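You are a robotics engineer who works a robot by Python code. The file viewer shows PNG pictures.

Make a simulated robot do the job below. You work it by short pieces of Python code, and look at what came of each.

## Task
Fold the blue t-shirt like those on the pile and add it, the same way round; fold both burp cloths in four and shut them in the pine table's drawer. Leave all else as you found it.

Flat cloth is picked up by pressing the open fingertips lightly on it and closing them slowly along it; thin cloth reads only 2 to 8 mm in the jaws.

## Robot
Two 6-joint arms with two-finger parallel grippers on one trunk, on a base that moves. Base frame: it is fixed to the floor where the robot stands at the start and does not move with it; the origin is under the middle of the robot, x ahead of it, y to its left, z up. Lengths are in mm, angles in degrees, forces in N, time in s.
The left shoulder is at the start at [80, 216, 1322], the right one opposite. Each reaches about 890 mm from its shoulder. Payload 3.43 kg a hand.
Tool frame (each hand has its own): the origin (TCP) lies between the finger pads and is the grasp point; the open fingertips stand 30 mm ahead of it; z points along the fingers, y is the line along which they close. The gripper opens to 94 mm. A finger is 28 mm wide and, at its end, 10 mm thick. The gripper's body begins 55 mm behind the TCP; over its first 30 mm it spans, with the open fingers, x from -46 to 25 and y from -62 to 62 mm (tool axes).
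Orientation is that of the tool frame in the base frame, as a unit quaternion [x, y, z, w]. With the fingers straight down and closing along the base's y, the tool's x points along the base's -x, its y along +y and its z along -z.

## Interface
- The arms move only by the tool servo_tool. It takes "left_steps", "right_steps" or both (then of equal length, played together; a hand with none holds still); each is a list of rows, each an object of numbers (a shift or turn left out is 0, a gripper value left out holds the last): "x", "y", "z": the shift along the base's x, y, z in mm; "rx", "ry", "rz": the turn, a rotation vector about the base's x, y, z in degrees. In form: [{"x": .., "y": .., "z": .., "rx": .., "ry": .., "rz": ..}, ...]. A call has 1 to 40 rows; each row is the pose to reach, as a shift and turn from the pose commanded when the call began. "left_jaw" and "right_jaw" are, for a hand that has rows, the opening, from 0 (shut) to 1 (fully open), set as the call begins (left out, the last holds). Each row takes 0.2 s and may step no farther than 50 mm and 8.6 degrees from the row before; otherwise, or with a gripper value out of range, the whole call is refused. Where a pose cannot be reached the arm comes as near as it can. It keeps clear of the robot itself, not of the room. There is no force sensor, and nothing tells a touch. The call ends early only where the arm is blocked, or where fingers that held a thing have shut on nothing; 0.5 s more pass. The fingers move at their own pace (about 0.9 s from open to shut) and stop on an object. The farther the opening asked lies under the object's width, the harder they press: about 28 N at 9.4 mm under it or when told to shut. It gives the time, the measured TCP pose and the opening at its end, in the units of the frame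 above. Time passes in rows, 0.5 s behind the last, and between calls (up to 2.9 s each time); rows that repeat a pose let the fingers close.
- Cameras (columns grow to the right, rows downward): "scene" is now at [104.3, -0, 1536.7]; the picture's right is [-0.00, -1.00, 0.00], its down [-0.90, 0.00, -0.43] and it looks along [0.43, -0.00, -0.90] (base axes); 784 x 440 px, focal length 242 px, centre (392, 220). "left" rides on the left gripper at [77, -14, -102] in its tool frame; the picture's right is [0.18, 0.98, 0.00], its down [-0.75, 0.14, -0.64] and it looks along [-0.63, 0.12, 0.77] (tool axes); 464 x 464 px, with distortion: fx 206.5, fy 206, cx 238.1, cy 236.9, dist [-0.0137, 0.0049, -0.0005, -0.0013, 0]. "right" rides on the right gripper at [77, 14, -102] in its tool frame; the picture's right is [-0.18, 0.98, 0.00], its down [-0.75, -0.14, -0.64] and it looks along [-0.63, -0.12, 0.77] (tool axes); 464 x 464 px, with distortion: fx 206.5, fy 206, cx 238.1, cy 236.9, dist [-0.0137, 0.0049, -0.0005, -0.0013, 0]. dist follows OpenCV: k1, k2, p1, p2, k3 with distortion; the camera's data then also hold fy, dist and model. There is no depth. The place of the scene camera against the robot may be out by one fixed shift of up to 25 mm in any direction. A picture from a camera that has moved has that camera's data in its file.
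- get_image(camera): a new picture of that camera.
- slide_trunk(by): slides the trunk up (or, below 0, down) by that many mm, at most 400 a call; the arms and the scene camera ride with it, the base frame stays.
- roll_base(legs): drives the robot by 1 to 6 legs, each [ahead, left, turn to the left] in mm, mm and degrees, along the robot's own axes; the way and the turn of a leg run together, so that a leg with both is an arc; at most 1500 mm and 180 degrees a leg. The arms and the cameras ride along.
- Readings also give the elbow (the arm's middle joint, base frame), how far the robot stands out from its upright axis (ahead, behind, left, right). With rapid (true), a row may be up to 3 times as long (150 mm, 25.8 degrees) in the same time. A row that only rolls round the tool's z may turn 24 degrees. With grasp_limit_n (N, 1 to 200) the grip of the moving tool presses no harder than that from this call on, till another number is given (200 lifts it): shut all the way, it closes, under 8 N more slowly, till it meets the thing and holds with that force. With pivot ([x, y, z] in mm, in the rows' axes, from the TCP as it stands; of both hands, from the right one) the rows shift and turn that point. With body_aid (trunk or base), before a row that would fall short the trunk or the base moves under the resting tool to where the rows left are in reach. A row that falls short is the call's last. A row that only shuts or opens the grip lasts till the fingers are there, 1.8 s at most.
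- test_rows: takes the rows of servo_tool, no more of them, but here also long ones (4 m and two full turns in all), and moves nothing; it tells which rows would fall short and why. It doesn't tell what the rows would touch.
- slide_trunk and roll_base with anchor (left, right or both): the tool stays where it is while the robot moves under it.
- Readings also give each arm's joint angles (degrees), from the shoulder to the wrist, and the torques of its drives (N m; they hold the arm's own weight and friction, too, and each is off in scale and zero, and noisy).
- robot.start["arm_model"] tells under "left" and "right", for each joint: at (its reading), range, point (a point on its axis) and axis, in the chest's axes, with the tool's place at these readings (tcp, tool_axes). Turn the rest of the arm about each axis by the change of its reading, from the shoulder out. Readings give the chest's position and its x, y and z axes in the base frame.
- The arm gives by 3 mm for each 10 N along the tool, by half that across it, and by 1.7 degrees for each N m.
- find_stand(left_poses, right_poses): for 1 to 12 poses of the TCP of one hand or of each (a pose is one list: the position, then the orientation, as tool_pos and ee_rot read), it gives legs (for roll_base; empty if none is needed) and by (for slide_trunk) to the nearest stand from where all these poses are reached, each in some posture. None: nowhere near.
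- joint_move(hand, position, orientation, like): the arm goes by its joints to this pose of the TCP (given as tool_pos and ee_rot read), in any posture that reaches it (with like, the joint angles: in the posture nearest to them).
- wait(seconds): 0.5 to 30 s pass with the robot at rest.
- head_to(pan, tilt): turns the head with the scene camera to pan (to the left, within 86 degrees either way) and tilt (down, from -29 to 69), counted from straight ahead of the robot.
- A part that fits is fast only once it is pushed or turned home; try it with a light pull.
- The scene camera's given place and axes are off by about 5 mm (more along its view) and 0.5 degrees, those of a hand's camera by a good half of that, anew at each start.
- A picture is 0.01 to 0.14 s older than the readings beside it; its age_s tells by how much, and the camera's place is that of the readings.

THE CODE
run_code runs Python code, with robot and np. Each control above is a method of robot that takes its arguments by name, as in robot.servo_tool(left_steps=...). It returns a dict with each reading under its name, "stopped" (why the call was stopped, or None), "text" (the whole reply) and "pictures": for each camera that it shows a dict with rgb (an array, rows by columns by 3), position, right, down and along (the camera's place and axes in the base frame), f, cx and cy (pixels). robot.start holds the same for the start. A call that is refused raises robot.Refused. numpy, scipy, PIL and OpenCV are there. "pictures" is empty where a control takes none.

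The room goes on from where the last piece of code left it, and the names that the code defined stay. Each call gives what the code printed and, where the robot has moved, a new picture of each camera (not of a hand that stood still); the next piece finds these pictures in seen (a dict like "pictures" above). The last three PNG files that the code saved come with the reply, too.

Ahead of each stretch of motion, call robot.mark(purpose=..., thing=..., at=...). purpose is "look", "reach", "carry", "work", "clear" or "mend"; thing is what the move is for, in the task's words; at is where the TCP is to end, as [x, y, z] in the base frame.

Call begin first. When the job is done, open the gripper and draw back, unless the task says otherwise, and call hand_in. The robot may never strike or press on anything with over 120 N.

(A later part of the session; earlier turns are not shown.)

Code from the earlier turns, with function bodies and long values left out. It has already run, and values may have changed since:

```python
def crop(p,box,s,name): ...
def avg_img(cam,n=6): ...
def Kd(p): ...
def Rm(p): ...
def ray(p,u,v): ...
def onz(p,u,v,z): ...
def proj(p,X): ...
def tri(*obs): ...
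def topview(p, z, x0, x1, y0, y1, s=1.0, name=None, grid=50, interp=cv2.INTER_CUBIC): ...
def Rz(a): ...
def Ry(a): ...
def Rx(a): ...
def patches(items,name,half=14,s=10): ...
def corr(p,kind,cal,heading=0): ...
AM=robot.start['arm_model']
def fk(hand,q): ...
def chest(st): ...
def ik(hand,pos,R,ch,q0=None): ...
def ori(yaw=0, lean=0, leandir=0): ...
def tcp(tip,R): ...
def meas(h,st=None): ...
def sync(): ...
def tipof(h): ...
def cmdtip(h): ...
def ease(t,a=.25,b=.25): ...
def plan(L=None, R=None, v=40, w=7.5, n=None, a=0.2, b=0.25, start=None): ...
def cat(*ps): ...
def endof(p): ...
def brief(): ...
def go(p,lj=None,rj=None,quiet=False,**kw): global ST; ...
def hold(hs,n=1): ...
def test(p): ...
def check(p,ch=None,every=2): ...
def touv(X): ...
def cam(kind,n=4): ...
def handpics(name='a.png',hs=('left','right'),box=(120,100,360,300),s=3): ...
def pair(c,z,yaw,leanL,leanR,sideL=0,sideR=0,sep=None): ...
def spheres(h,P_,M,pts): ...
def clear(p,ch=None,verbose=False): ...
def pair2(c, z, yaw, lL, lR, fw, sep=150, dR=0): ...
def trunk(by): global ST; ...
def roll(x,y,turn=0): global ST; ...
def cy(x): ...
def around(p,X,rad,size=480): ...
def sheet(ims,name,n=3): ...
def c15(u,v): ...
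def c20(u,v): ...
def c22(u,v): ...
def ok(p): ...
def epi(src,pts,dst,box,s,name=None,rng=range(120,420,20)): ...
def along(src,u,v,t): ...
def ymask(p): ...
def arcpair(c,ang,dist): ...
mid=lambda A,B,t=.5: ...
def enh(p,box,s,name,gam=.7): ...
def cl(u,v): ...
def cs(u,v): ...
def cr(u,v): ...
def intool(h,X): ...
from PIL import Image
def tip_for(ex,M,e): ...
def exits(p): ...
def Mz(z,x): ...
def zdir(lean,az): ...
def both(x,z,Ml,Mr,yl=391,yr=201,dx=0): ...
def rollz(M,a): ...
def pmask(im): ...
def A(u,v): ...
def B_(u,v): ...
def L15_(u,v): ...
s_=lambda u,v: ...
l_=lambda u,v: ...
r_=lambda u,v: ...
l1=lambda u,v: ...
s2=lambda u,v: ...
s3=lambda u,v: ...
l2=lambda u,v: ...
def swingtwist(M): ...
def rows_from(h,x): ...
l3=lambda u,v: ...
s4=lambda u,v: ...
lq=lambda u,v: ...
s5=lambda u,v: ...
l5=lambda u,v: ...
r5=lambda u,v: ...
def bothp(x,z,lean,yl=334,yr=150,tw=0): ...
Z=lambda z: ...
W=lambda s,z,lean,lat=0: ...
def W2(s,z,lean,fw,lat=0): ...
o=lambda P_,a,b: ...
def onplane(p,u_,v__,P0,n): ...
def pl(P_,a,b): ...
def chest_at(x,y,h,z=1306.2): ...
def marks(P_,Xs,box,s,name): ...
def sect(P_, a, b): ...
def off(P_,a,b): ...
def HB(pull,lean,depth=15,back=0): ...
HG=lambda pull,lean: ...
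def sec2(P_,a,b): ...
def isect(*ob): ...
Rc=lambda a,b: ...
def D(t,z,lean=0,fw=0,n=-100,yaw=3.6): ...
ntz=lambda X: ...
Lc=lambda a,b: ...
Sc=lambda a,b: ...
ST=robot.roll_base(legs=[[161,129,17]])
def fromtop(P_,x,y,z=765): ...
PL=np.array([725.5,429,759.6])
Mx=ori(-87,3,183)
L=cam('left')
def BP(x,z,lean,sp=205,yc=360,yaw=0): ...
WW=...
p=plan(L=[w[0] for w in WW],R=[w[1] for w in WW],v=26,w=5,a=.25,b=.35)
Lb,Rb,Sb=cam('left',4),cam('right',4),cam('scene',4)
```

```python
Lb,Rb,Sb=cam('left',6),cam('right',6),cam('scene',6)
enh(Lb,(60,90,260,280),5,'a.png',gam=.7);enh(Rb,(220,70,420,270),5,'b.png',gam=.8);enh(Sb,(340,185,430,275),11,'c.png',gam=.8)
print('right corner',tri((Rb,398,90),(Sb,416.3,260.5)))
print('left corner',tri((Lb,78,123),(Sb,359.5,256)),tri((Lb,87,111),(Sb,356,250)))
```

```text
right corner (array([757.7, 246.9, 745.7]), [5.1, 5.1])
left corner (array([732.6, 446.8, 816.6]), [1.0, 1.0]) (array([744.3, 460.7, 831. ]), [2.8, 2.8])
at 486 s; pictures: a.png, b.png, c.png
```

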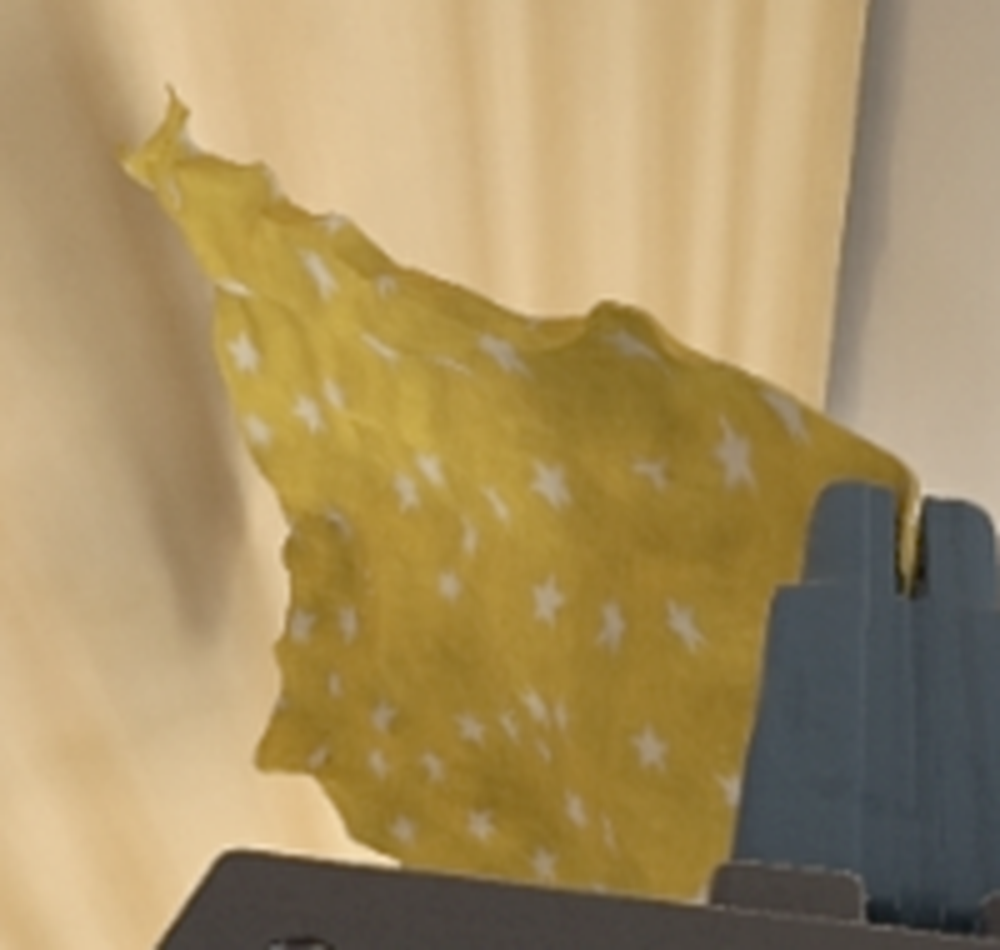

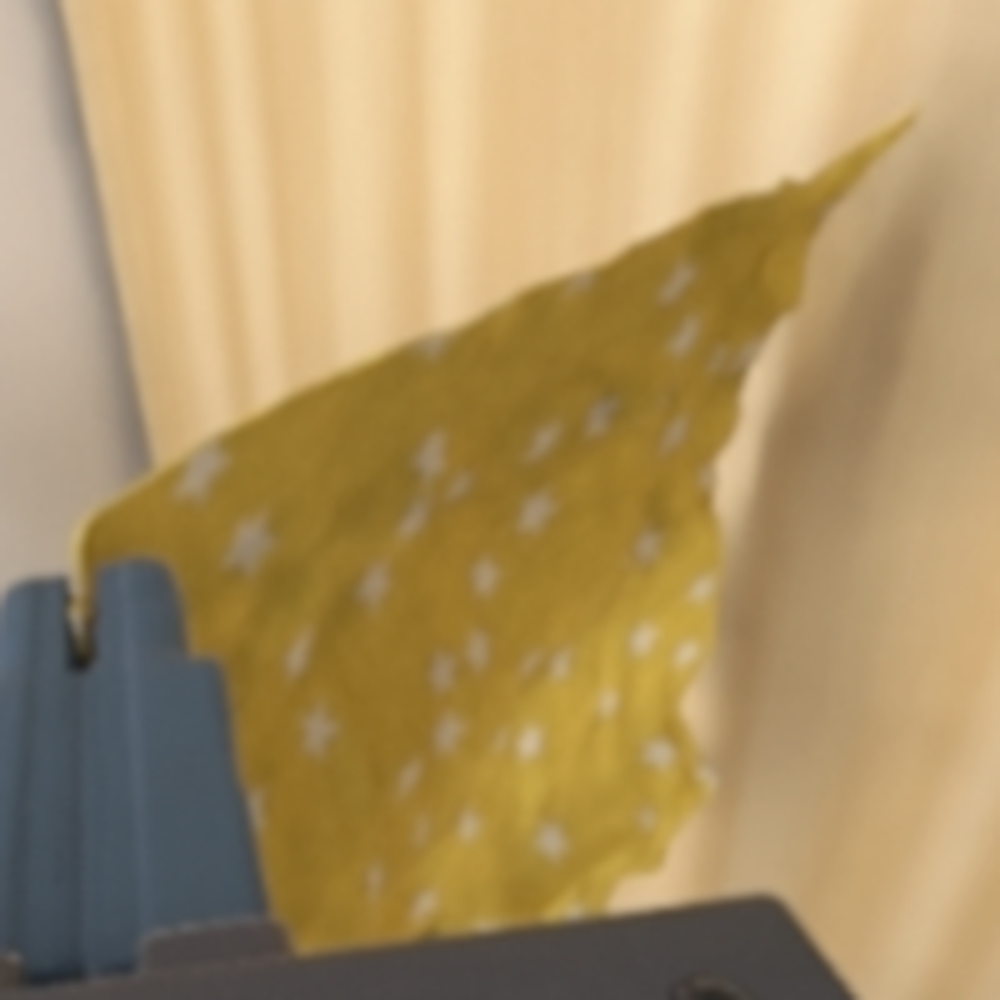

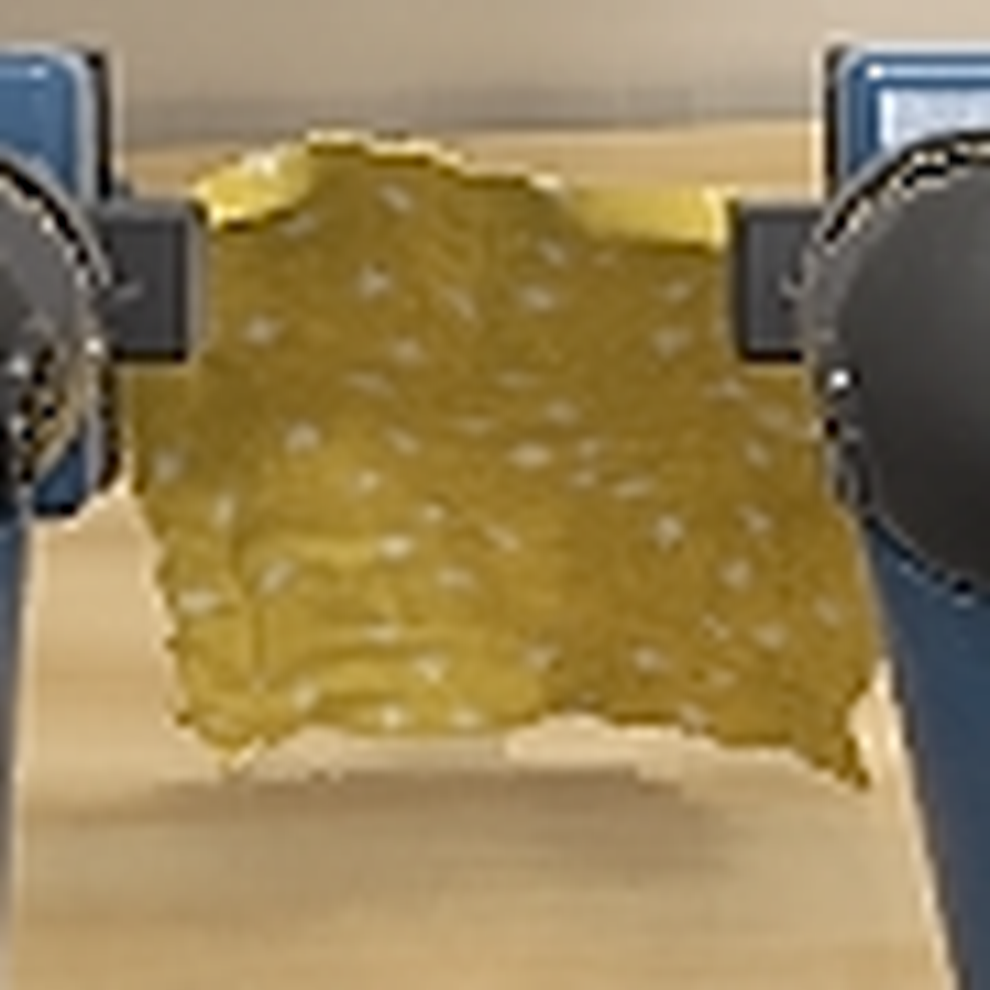

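```python
brief()
```

```text
t 482.2 stopped None chest [213.3, 336.2, 1306.2]
  left tip [ 759.1  461.1 1056.4] cmd [ 760.   461.5 1056. ] w 2.3 q [-11.9, 10.4, 0.0, 140.7, -12.7, -104.9, -81.7] tq [0.69, 9.31, 0.65, 4.55, -0.21, 1.0, 0.05] elbow [409.0, 515.0, 957.0]
  right tip [ 759.5  258.3 1056.1] cmd [ 760.   258.5 1056. ] w 2.3 q [-29.4, 17.0, 0.0, 130.1, -17.9, -102.4, -76.7] tq [-0.39, 12.47, 0.08, 5.49, -0.3, 0.92, 0.0] elbow [403.0, 173.0, 971.0]
at 486 s; pictures: none, as the robot has not moved
```

```python
ps=cam('scene');pl=cam('left');pr=cam('right')
enh(ps,(200,60,600,400),3,'a.png',gam=.9)
I=Image.new('RGB',(928*2,928))
I.paste(Image.fromarray(pl['rgb']).resize((928,928),Image.BICUBIC),(0,0));I.paste(Image.fromarray(pr['rgb']).resize((928,928),Image.BICUBIC),(928,0));I.save('b.png')
Image.fromarray(ps['rgb']).resize((1568,880),Image.BICUBIC).save('c.png')
```

```text
at 486 s; pictures: a.png, b.png, c.png
```

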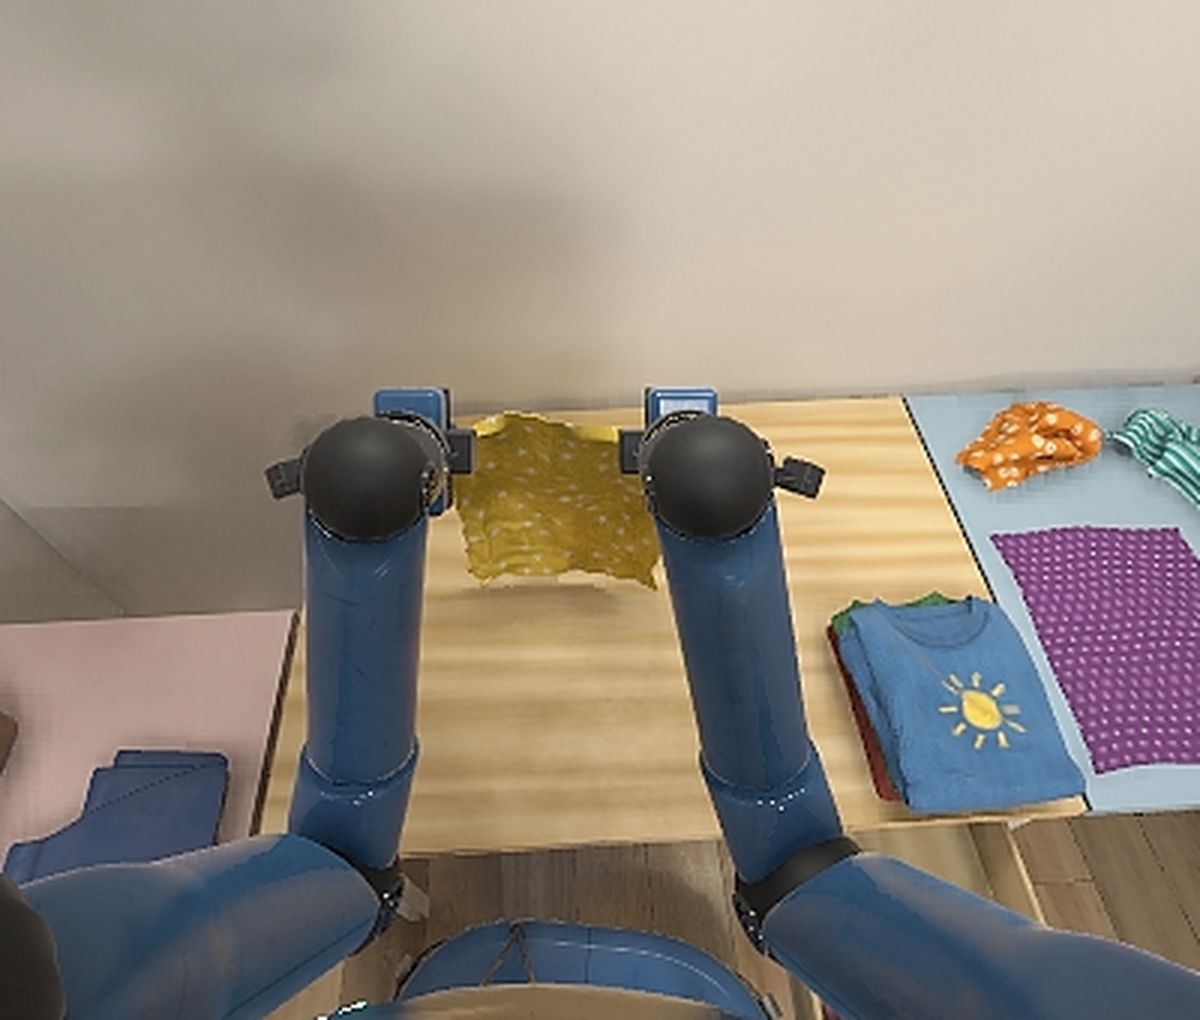

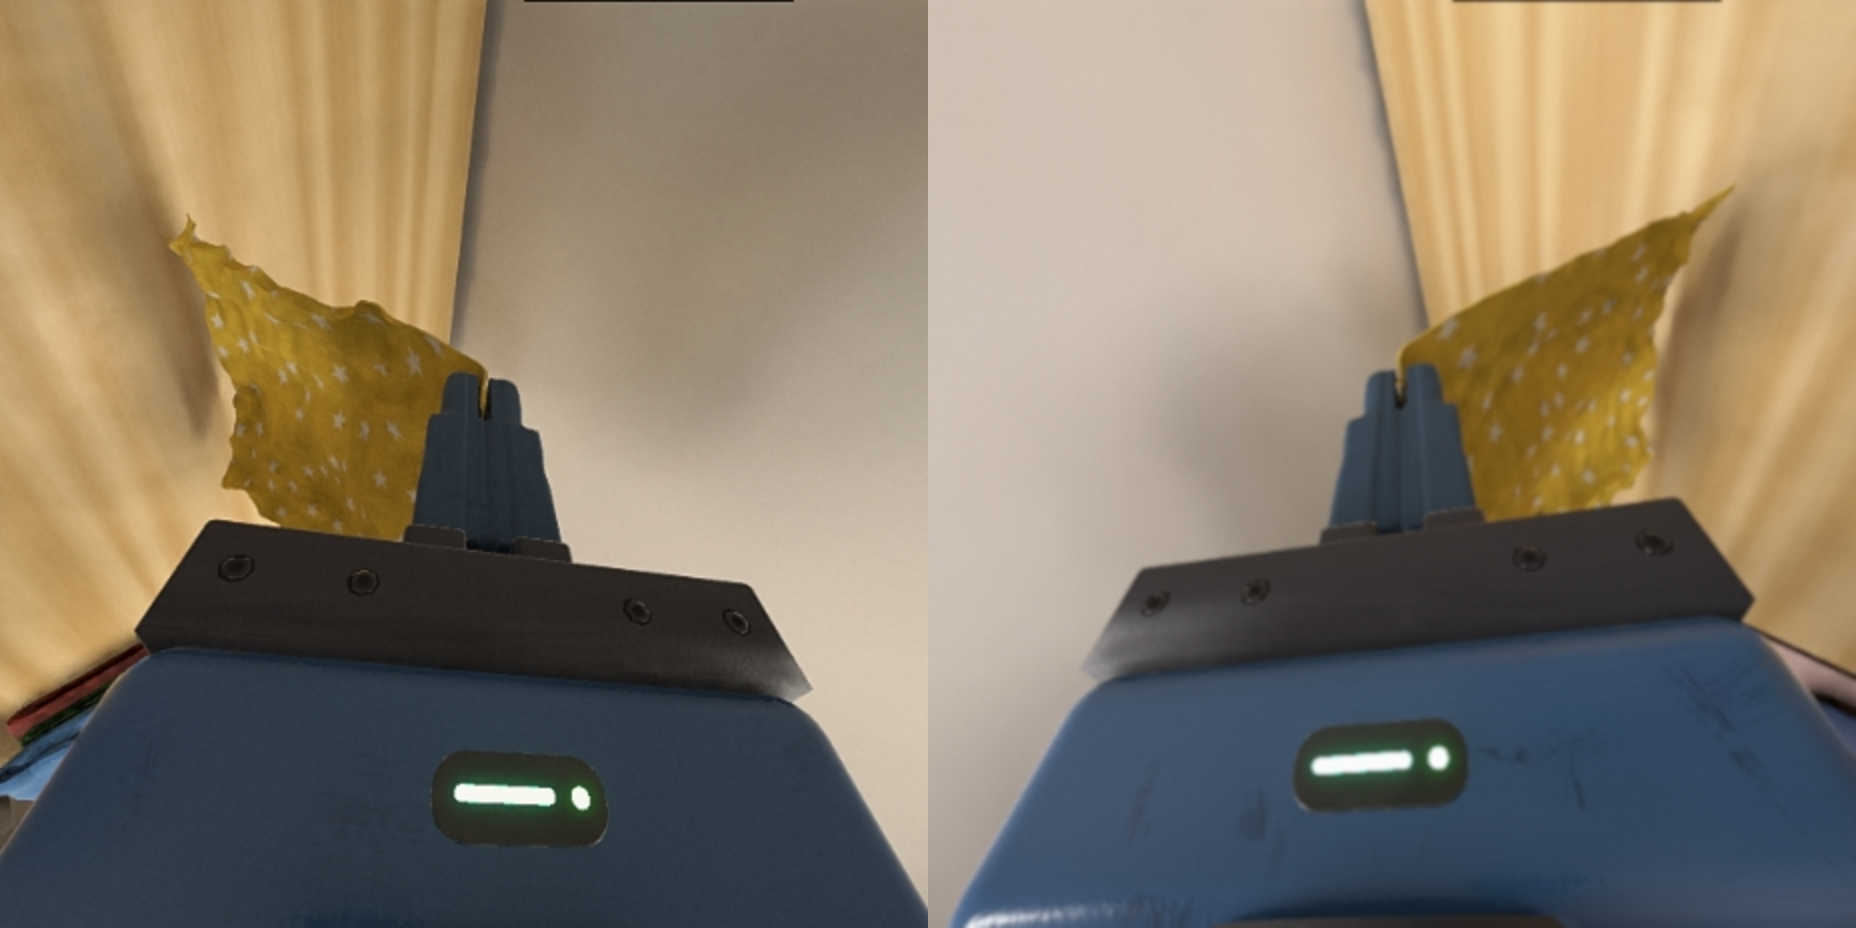

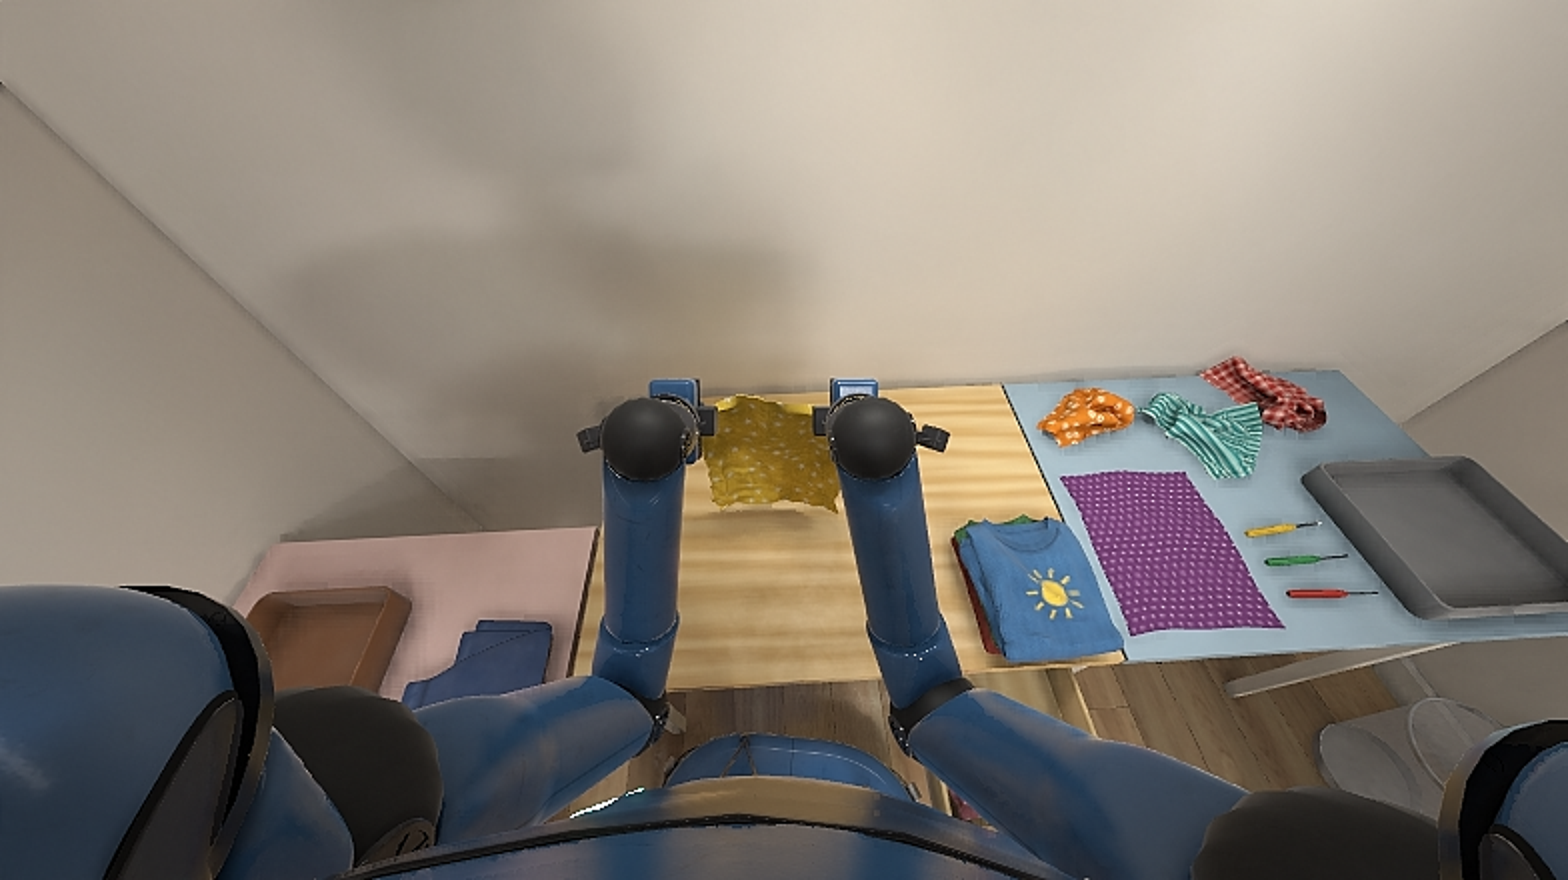

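```python
def tst(h,tip,M,ch,q0=None,lab=''):
    best=None
    for q in ([q0] if q0 is not None else [])+[ST[h+'_joint angles'],[0,30,0,100,0,-40,0],[0,-20,0,110,0,30,0],[0,30,0,100,0,-40,90],[0,30,0,100,0,-40,-90]]:
        q,e,pts=ik(h,tcp(tip,M),M,ch,q)
        if best is None or e<best[1]-.1: best=(q,e,pts)
    q,e,pts=best
    print(lab,h,np.round(tip),'q',np.round(q),'err',round(e,1),'elbow',np.round(pts[3]),'wrist',np.round(pts[5]))
    return q
print(AM['right']['range'])
for S_ in [(10,305,-5),(0,290,-8)]:
    ch=chest_at(*S_);print('STAND',S_)
    for a in [(560,1056,47),(735,885,14),(580,772,25)]:
        l,r=BP(*a,210,328);tst('left',*l,ch);tst('right',*r,ch)
    tst('left',(620,220,761),ori(0,4,-90),ch,lab='f2 pinch')
    tst('left',(620,420,782),ori(0,34,-90),ch,lab='f2 end')
    tst('left',(520,330,765),ori(-90,0,0),ch,lab='slide end')
    for ln in (55,65,75):
        for yw in (90,-90):
            tst('right',(460,330,762),ori(yw,ln,3.6),ch,lab='over %d %d'%(ln,yw))
            tst('left',(460,330,762),ori(yw,ln,3.6),ch,lab='over %d %d'%(ln,yw))
    for yw in(3.6,183.6):
        tst('right',*D(60,760,22,-3,-92,yw),ch,lab='drawer')
        tst('right',*D(-20,672,5,-3,-92,yw),ch,lab='drawer')
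        tst('left',*D(-20,672,5,-3,-92,yw),ch,lab='drawer')
    tst('right',*HG(216,25),ch,lab='handle');tst('right',*HG(-8,42),ch,lab='handle')
```

```text
[[-107.0, 107.0], [-66.0, 124.0], [0.0, 0.0], [2.0, 147.0], [-164.0, 164.0], [-115.0, 115.0], [-172.0, 172.0]]
STAND (10, 305, -5)
 left [ 560.  433. 1056.] q [ -11.   10.    0.  140.  -12. -105.  -82.] err 0.0 elbow [209. 484. 957.] wrist [ 388.  433. 1216.]
 right [ 560.  223. 1056.] q [ -29.   17.    0.  130.  -18. -102.  -77.] err 0.0 elbow [201. 140. 970.] wrist [ 388.  223. 1216.]
 left [735. 433. 885.] q [ -3.  40.   0.  68.  -2. -94. -82.] err 0.0 elbow [ 368.  477. 1051.] wrist [ 678.  433. 1113.]
 right [735. 223. 885.] q [-18.  50.   0.  48.  -3. -85. -77.] err 0.0 elbow [ 367.  151. 1103.] wrist [ 678.  223. 1113.]
 left [580. 433. 772.] q [ -7.   4.   0. 100.  -5. -79. -78.] err 0.0 elbow [170. 500. 947.] wrist [481. 433. 985.]
 right [580. 223. 772.] q [-24.  12.   0.  89.  -8. -77. -71.] err 0.0 elbow [179. 120. 960.] wrist [481. 223. 985.]
f2 pinch left [620 220 761] q [-23.  41.   0.  44.   4. -83.  28.] err 0.0 elbow [ 344.  386. 1058.] wrist [620. 236. 995.]
f2 end left [620 420 782] q [  9.  26.   0.  67.  34. -95.  -2.] err 0.0 elbow [302. 527. 997.] wrist [620. 551. 977.]
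slide end left [520 330 765] q [ -19.   15.    0.   87.    0. -103.  -66.] err 0.0 elbow [230. 459. 966.] wrist [ 520.  330. 1000.]
over 55 90 right [460 330 762] q [-55.  -8.   0.  96. -47. -55. -23.] err 0.0 elbow [ 66.  75. 942.] wrist [268. 318. 897.]
over 55 90 left [460 330 762] q [-46. -16.   0. 104. -50. -60. 156.] err 0.0 elbow [ 69. 563. 948.] wrist [268. 318. 897.]
over 55 -90 right [460 330 762] q [-55.  -8.   0.  96. -47. -55. 157.] err 0.0 elbow [ 66.  75. 942.] wrist [268. 318. 897.]
over 55 -90 left [460 330 762] q [-46. -16.   0. 104. -50. -60. -24.] err 0.0 elbow [ 69. 563. 948.] wrist [268. 318. 897.]
over 65 90 right [460 330 762] q [-58.  -9.   0.  90. -64. -50.  -7.] err 0.0 elbow [ 62.  69. 943.] wrist [247. 317. 861.]
over 65 90 left [460 330 762] q [-50. -17.   0.  97. -66. -58. 171.] err 0.0 elbow [ 71. 569. 949.] wrist [247. 317. 861.]
over 65 -90 right [460 330 762] q [-58.  -9.   0.  91. 116.  50.  -7.] err 0.0 elbow [ 62.  69. 943.] wrist [247. 317. 861.]
over 65 -90 left [460 330 762] q [-50. -17.   0.  97. -66. -58.  -9.] err 0.0 elbow [ 71. 569. 949.] wrist [247. 317. 861.]
over 75 90 right [460 330 762] q [-60.  -8.   0.  83. -83. -50.  11.] err 0.0 elbow [ 65.  72. 942.] wrist [233. 316. 823.]
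over 75 90 left [460 330 762] q [-53. -16.   0.  89.  98.  59.   7.] err 0.0 elbow [ 77. 565. 947.] wrist [233. 316. 823.]
over 75 -90 right [460 330 762] q [ -60.   -8.    0.   83.  -83.  -50. -169.] err 0.0 elbow [ 65.  72. 942.] wrist [233. 316. 823.]
over 75 -90 left [460 330 762] q [-53. -16.   0.  89. -82. -59.   7.] err 0.0 elbow [ 77. 565. 947.] wrist [233. 316. 823.]
drawer right [399.  54. 760.] q [  14.    1.    0.  101.   21. -113.  -15.] err 0.0 elbow [115.  69. 945.] wrist [416. -33. 978.]
drawer right [404. -26. 672.] q [ 15.   2.   0.  87.   3. -94. -24.] err 0.0 elbow [120.  65. 946.] wrist [418. -45. 906.]
drawer left [404. -26. 672.] q [-56.  51.   0.  13.   1. -60.  64.] err 51.8 elbow [ 257.  247. 1105.] wrist [385.  13. 929.]
drawer right [399.  54. 760.] q [  14.    1.    0.  101. -159.  113.  -15.] err 0.0 elbow [115.  69. 945.] wrist [416. -33. 978.]
drawer right [404. -26. 672.] q [ 15.   2.   0.  87.   3. -94. 156.] err 0.0 elbow [120.  65. 946.] wrist [418. -46. 906.]
drawer left [404. -26. 672.] q [ -56.   51.    0.   13.    1.  -60. -116.] err 51.8 elbow [ 257.  247. 1105.] wrist [385.  13. 929.]
handle right [253. -17. 671.] q [ 47. -34.   0. 112.  23. -66.  27.] err 0.0 elbow [-31. 218. 984.] wrist [154. -23. 884.]
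handle right [481.  -3. 674.] q [ 16. -12.   0.  91.  24. -43.  53.] err 0.0 elbow [ 39.  96. 944.] wrist [324. -13. 848.]
STAND (0, 290, -8)
 left [ 560.  433. 1056.] q [  -4.   10.    0.  141.   -9. -105.  -84.] err 0.0 elbow [207. 472. 956.] wrist [ 388.  433. 1216.]
 right [ 560.  223. 1056.] q [ -33.   20.    0.  125.  -18. -100.  -76.] err 0.0 elbow [195. 132. 978.] wrist [ 388.  223. 1216.]
 left [735. 433. 885.] q [  2.  39.   0.  69.  -1. -94. -84.] err 0.0 elbow [ 367.  465. 1048.] wrist [ 678.  433. 1113.]
 right [735. 223. 885.] q [-22.  59.   0.  31.  -3. -76. -75.] err 0.0 elbow [ 370.  146. 1150.] wrist [ 678.  223. 1113.]
 left [580. 433. 772.] q [ -1.   3.   0. 100.  -4. -79. -81.] err 0.0 elbow [167. 483. 947.] wrist [481. 433. 985.]
 right [580. 223. 772.] q [-28.  16.   0.  83.  -9. -76. -69.] err 0.0 elbow [181. 113. 969.] wrist [481. 223. 985.]
f2 pinch left [620 220 761] q [-19.  38.   0.  49.   4. -86.  26.] err 0.0 elbow [ 338.  378. 1045.] wrist [620. 236. 995.]
f2 end left [620 420 782] q [ 15.  26.   0.  67.  34. -96.  -4.] err 0.0 elbow [303. 515. 998.] wrist [620. 551. 977.]
slide end left [520 330 765] q [ -14.   14.    0.   89.    0. -103.  -68.] err 0.0 elbow [225. 447. 963.] wrist [ 520.  330. 1000.]
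over 55 90 right [460 330 762] q [-57.  -3.   0.  92. -46. -54. -24.] err 0.0 elbow [ 62.  78. 942.] wrist [268. 318. 897.]
over 55 90 left [460 330 762] q [-40. -19.   0. 105. -50. -57. 155.] err 0.0 elbow [ 57. 552. 951.] wrist [268. 318. 897.]
over 55 -90 right [460 330 762] q [-57.  -3.   0.  92. -46. -54. 156.] err 0.0 elbow [ 62.  78. 942.] wrist [268. 318. 897.]
over 55 -90 left [460 330 762] q [-40. -19.   0. 105. -50. -57. -25.] err 0.0 elbow [ 57. 552. 951.] wrist [268. 318. 897.]
over 65 90 right [460 330 762] q [-60.  -4.   0.  86. -64. -49.  -8.] err 0.0 elbow [ 57.  73. 942.] wrist [247. 317. 861.]
over 65 90 left [460 330 762] q [-44. -19.   0.  99. -66. -55. 171.] err 0.0 elbow [ 59. 559. 952.] wrist [247. 317. 861.]
over 65 -90 right [460 330 762] q [-60.  -4.   0.  86. -64. -49. 172.] err 0.0 elbow [ 57.  73. 942.] wrist [247. 317. 861.]
over 65 -90 left [460 330 762] q [-44. -19.   0.  99. -66. -55.  -9.] err 0.0 elbow [ 59. 559. 952.] wrist [247. 317. 861.]
over 75 90 right [460 330 762] q [-62.  -4.   0.  78. -83. -48.  11.] err 0.0 elbow [ 59.  76. 942.] wrist [233. 316. 823.]
over 75 90 left [460 330 762] q [-47. -18.   0.  91.  97.  56.   7.] err 0.0 elbow [ 66. 557. 951.] wrist [233. 316. 823.]
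over 75 -90 right [460 330 762] q [ -62.   -4.    0.   78.  -83.  -48. -169.] err 0.0 elbow [ 59.  76. 942.] wrist [233. 316. 823.]
over 75 -90 left [460 330 762] q [-47. -18.   0.  91. -83. -56.   7.] err 0.0 elbow [ 66. 556. 951.] wrist [233. 316. 823.]
drawer right [399.  54. 760.] q [   7.    4.    0.   99.   21. -111.  -12.] err 0.0 elbow [109.  50. 947.] wrist [416. -33. 978.]
drawer right [404. -26. 672.] q [  9.   5.   0.  84.   4. -94. -20.] err 0.0 elbow [114.  46. 948.] wrist [418. -45. 906.]
drawer left [404. -26. 672.] q [-52.  50.   0.  12.   1. -61.  64.] err 40.1 elbow [ 261.  230. 1103.] wrist [392.  -0. 924.]
drawer right [399.  54. 760.] q [   7.    4.    0.   99. -159.  111.  -12.] err 0.0 elbow [109.  50. 947.] wrist [416. -33. 978.]
drawer right [404. -26. 672.] q [  9.   5.   0.  84.   4. -94. 160.] err 0.0 elbow [114.  46. 948.] wrist [418. -46. 906.]
drawer left [404. -26. 672.] q [ -52.   50.    0.   12.    1.  -61. -116.] err 40.1 elbow [ 261.  230. 1103.] wrist [392.  -0. 924.]
handle right [253. -17. 671.] q [ 33. -33.   0. 112.  20. -62.  39.] err 0.0 elbow [-77. 174. 983.] wrist [154. -23. 884.]
handle right [481.  -3. 674.] q [  8.  -9.   0.  89.  20. -41.  60.] err 0.0 elbow [ 30.  71. 943.] wrist [324. -13. 848.]
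at 486 s; pictures: none, as the robot has not moved
```

```python
robot.mark(purpose='carry',thing='yellow burp cloth',at=[527,313,1077])
ST=robot.roll_base(legs=[[-206,-65,0]]);sync();print(ST['stopped'],ST['robot x, y, heading']);brief()
ps=cam('scene');pl=cam('left');pr=cam('right')
enh(ps,(200,100,640,440),3,'a.png',gam=.9)
I=Image.new('RGB',(928*2,928))
I.paste(Image.fromarray(pl['rgb']).resize((928,928),Image.BICUBIC),(0,0));I.paste(Image.fromarray(pr['rgb']).resize((928,928),Image.BICUBIC),(928,0));I.save('b.png')
```

```text
None [-1.0, 286.5, -4.7]
t 488.4 stopped None chest [2.8, 286.3, 1306.2]
  left tip [ 548.3  413.7 1056.7] cmd [ 548.3  413.7 1056.7] w 2.3 q [-11.9, 10.5, 0.0, 140.6, -12.7, -104.9, -81.7] tq [0.23, 9.79, 0.32, 3.9, -0.14, 0.89, 0.05] elbow [198.0, 466.0, 957.0]
  right tip [ 549.3  211.2 1056.1] cmd [ 549.3  211.2 1056.1] w 2.3 q [-29.4, 17.0, 0.0, 130.1, -17.9, -102.4, -76.7] tq [-0.05, 12.89, -0.04, 5.39, -0.22, 0.86, -0.03] elbow [193.0, 124.0, 971.0]
at 489 s; pictures: scene, right, left, a.png, b.png
```

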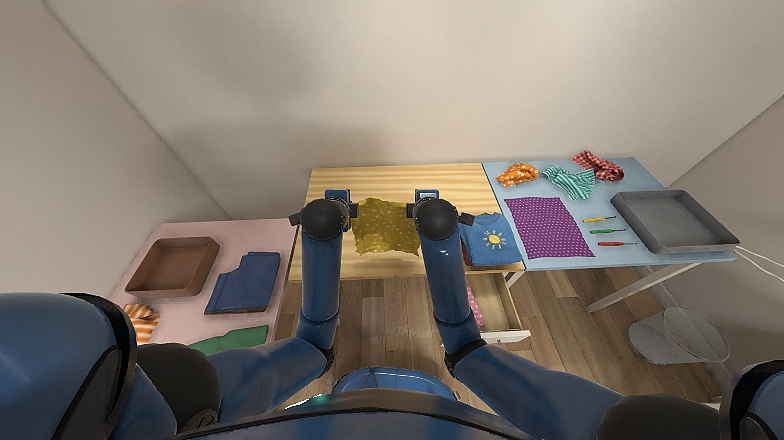

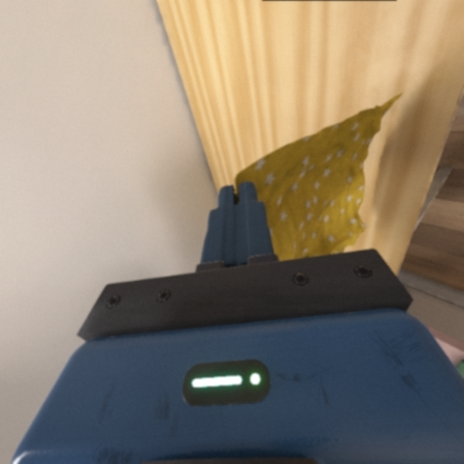

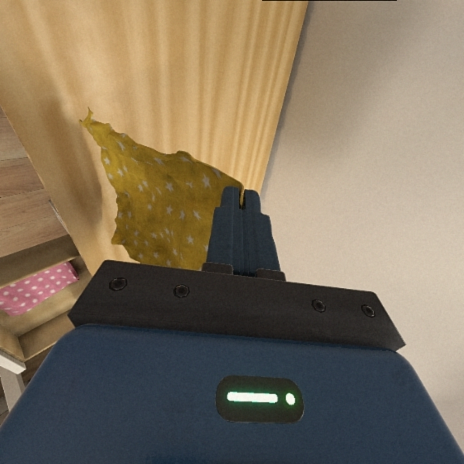

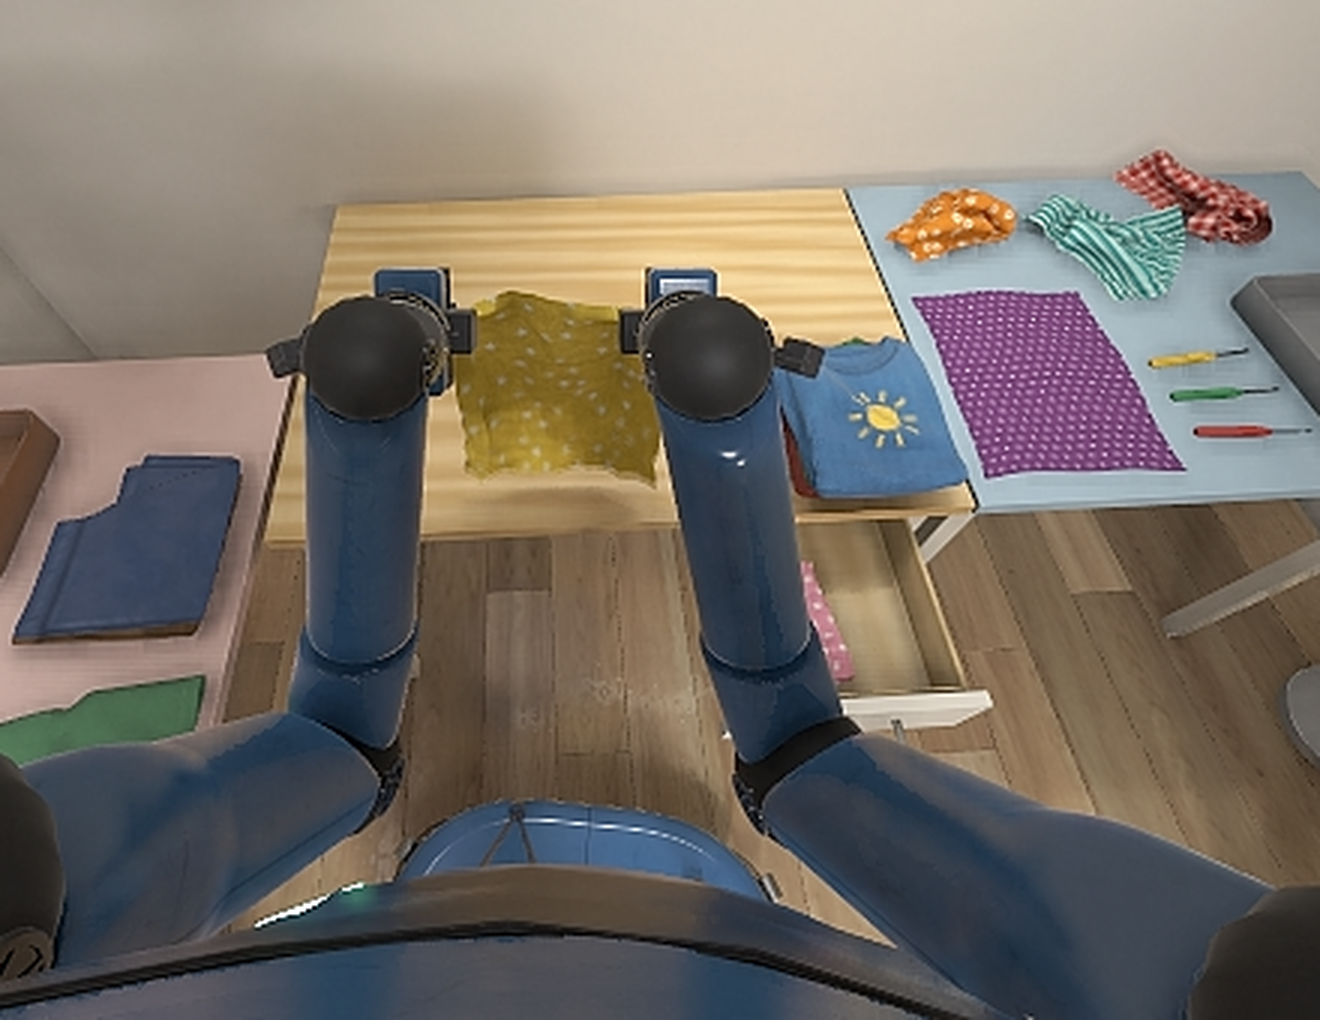

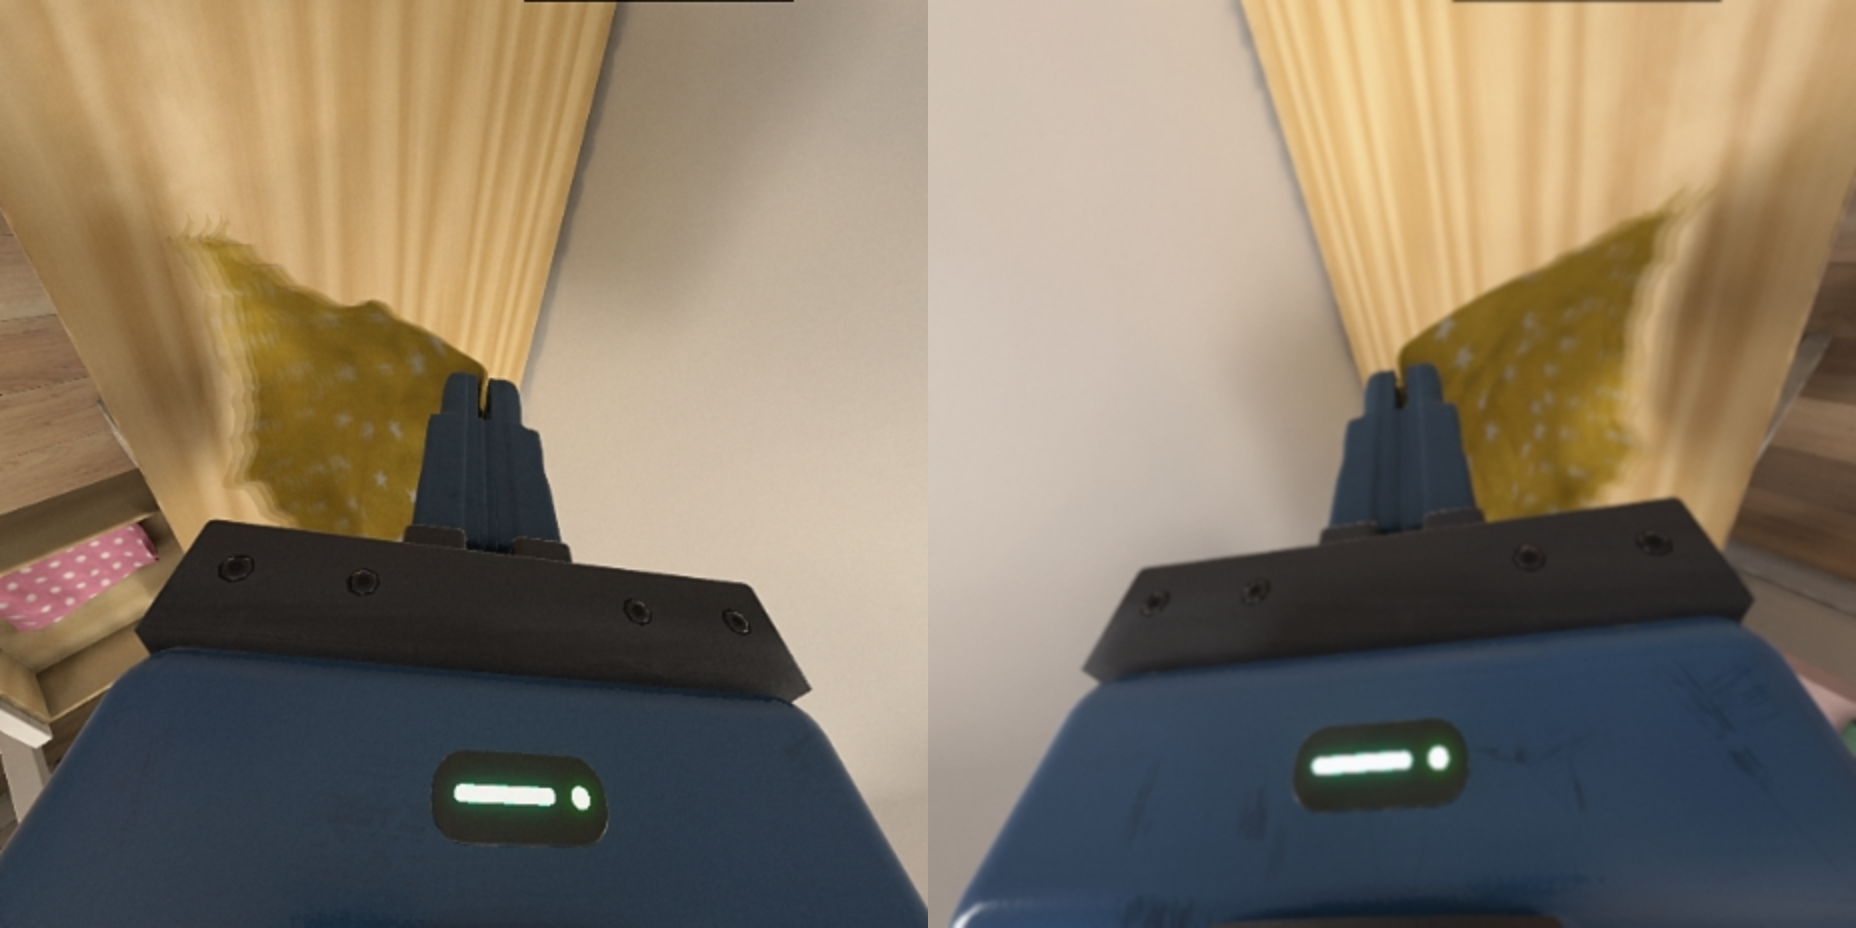

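```python
YC=312.5
W=[BP(556,1034,45,207,YC),BP(588,1012,41,210,YC),BP(622,986,36,210,YC),BP(668,950,30,210,YC),BP(710,914,25,210,YC),BP(738,888,22,210,YC)]
p=plan(L=[w[0] for w in W],R=[w[1] for w in W],v=20)
print(len(p['left']));clear(p);assert ok(p)
robot.mark(purpose='work',thing='yellow burp cloth',at=[float(v) for v in p['left'][-1][0]])
go(p)
ps=cam('scene');pl=cam('left');pr=cam('right')
enh(ps,(280,140,500,320),5,'a.png',gam=.9)
I=Image.new('RGB',(928*2,928))
I.paste(Image.fromarray(pl['rgb']).resize((928,928),Image.BICUBIC),(0,0));I.paste(Image.fromarray(pr['rgb']).resize((928,928),Image.BICUBIC),(928,0));I.save('b.png')
```

```text
17
arm gap [99, 101, 103, 105, 105, 106, 106, 106, 106, 106, 106, 106, 106, 106, 106, 106, 106]
over table [323, 316, 290, 282, 275, 267, 259, 251, 242, 233, 223, 213, 203, 194, 187, 183, 182]
t 496.1 stopped None chest [3.5, 286.6, 1306.2]
  left tip [739.2 417.6 888.1] cmd [738.  417.5 888. ] w 2.3 q [-3.5, 36.1, 0.0, 73.3, -3.2, -87.4, -82.4] tq [0.37, 18.74, 0.13, 6.53, -0.09, 0.4, -0.02] elbow [341.0, 461.0, 1035.0]
  right tip [739.2 207.7 888.2] cmd [738.  207.5 888. ] w 2.7 q [-18.3, 45.5, 0.0, 56.1, -5.2, -80.4, -76.3] tq [0.24, 21.71, 0.04, 6.87, -0.03, 0.24, -0.08] elbow [342.0, 133.0, 1079.0]
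at 496 s; pictures: scene, right, left, a.png, b.png
```

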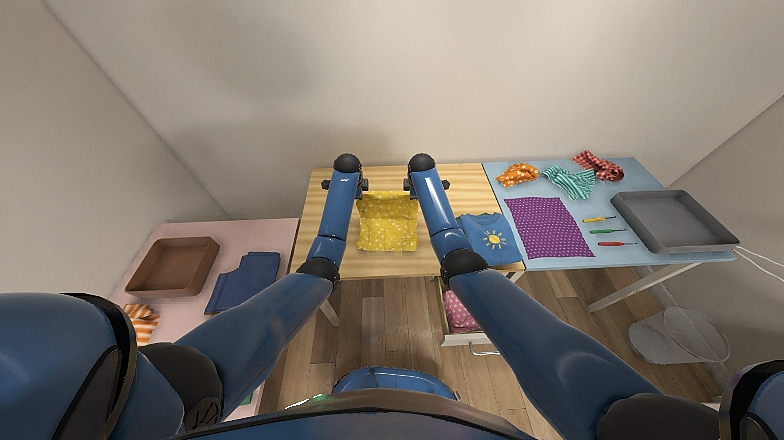

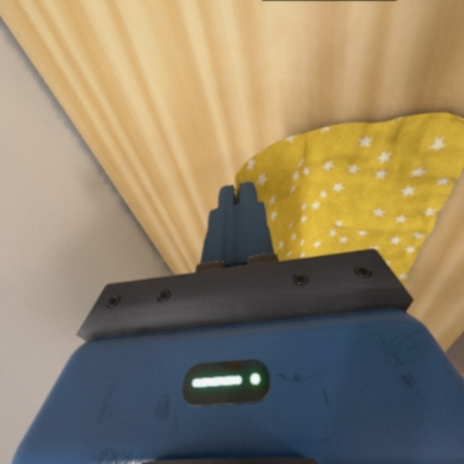

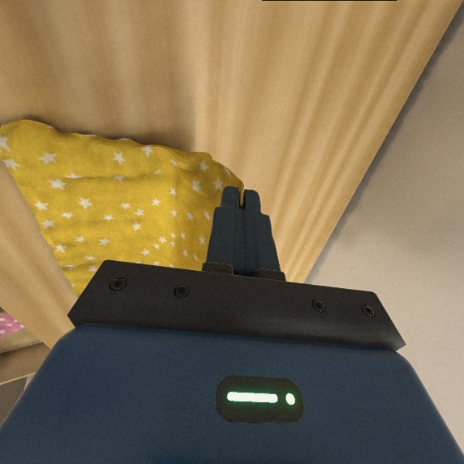

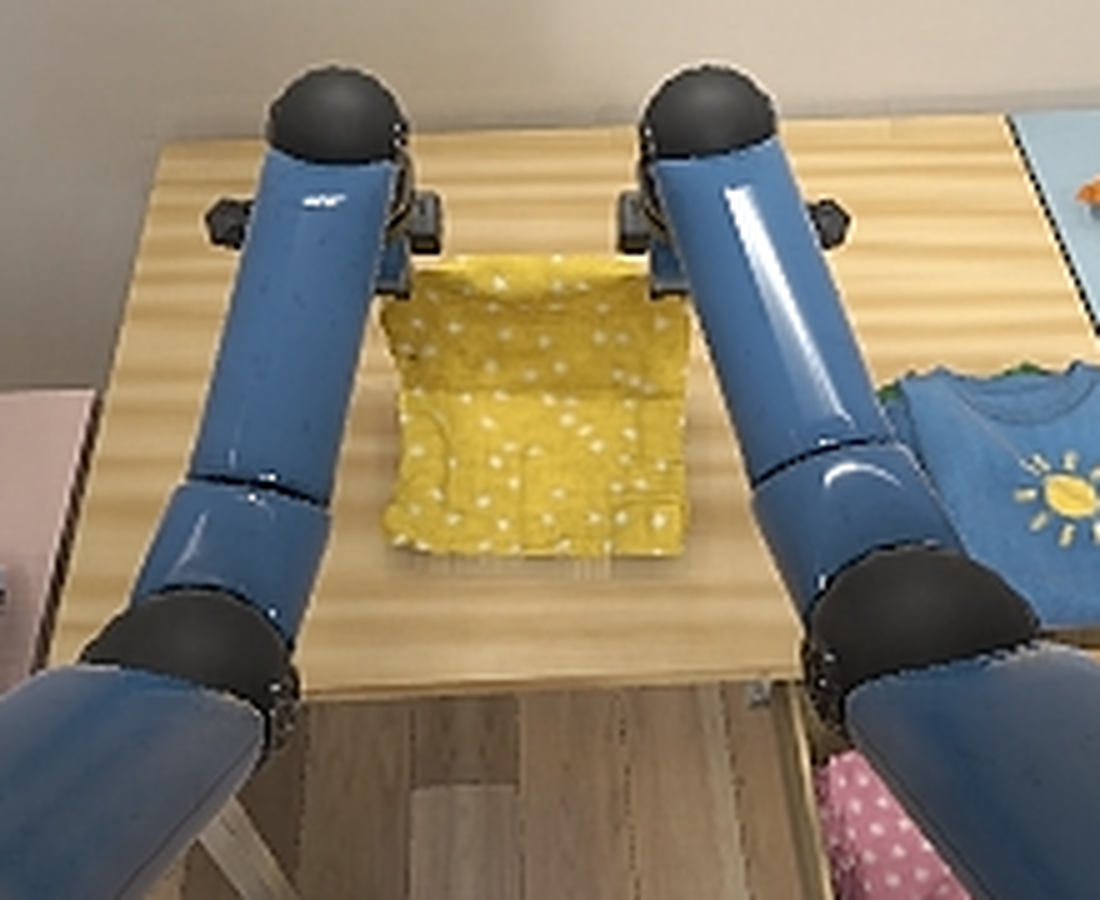

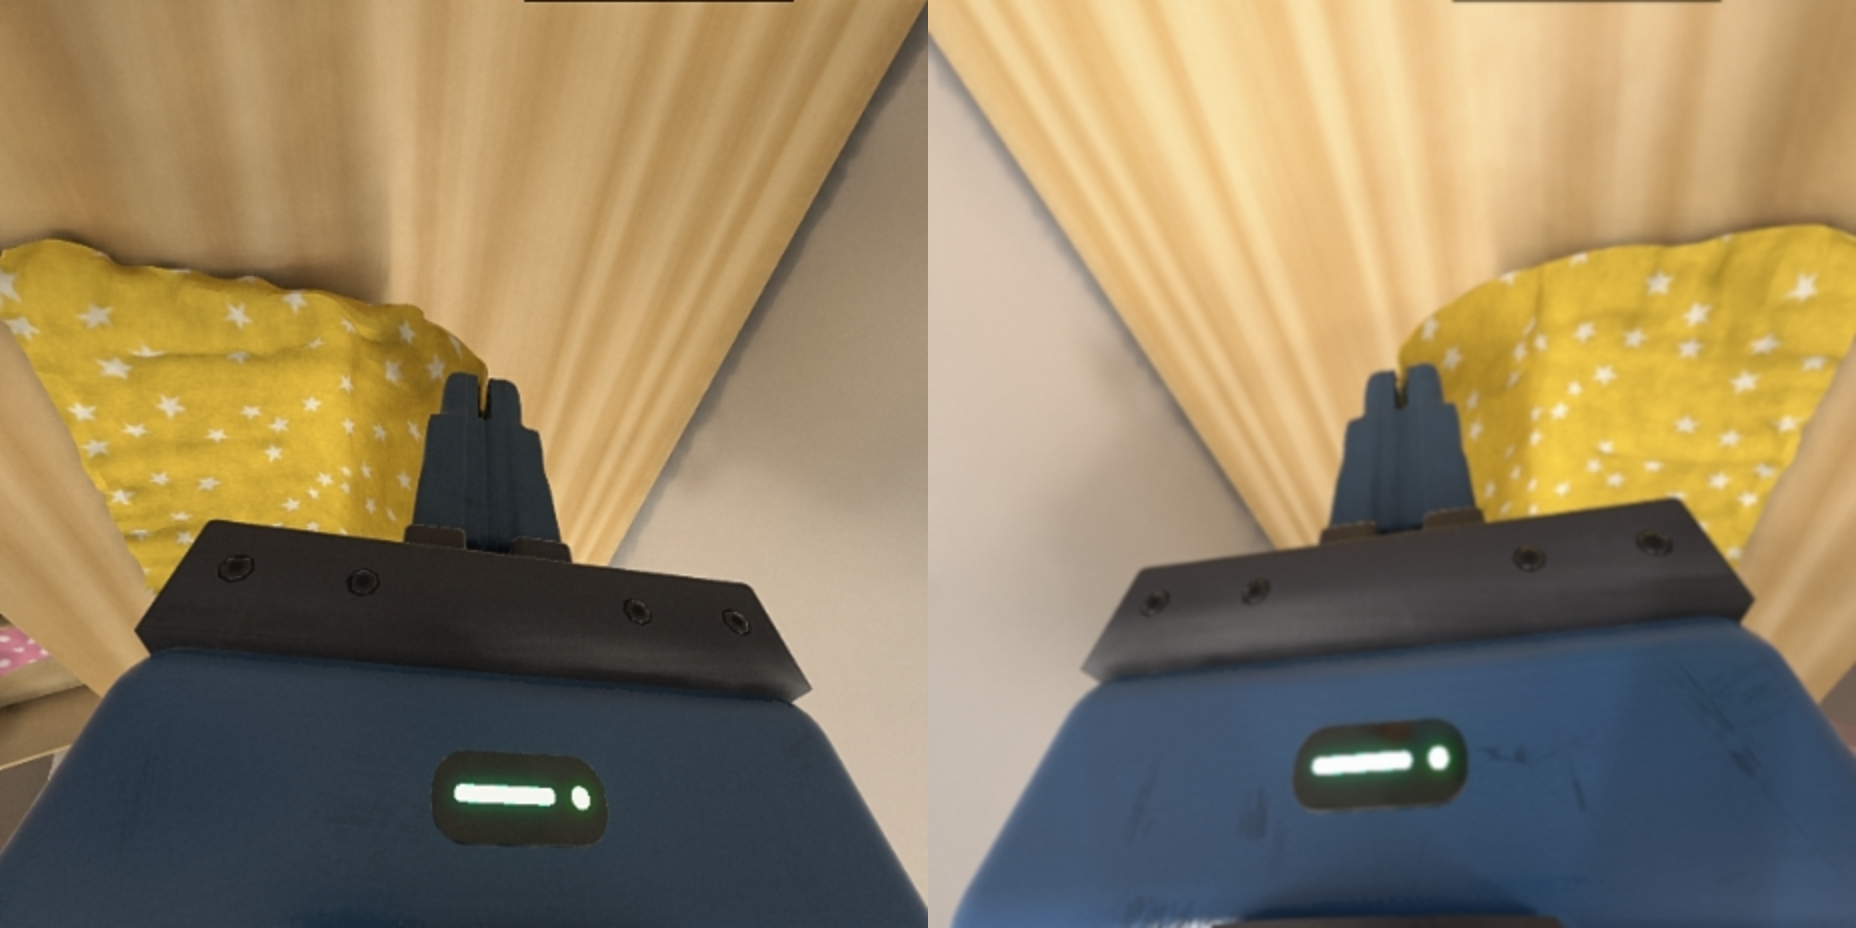

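```python
ps=cam('scene');pl=cam('left');pr=cam('right')
topview(ps,764,500,780,150,480,3,'a.png');topview(pl,764,500,780,150,480,3,'b.png');topview(pr,764,500,780,150,480,3,'c.png')
```

```text
at 496 s; pictures: a.png, b.png, c.png
```

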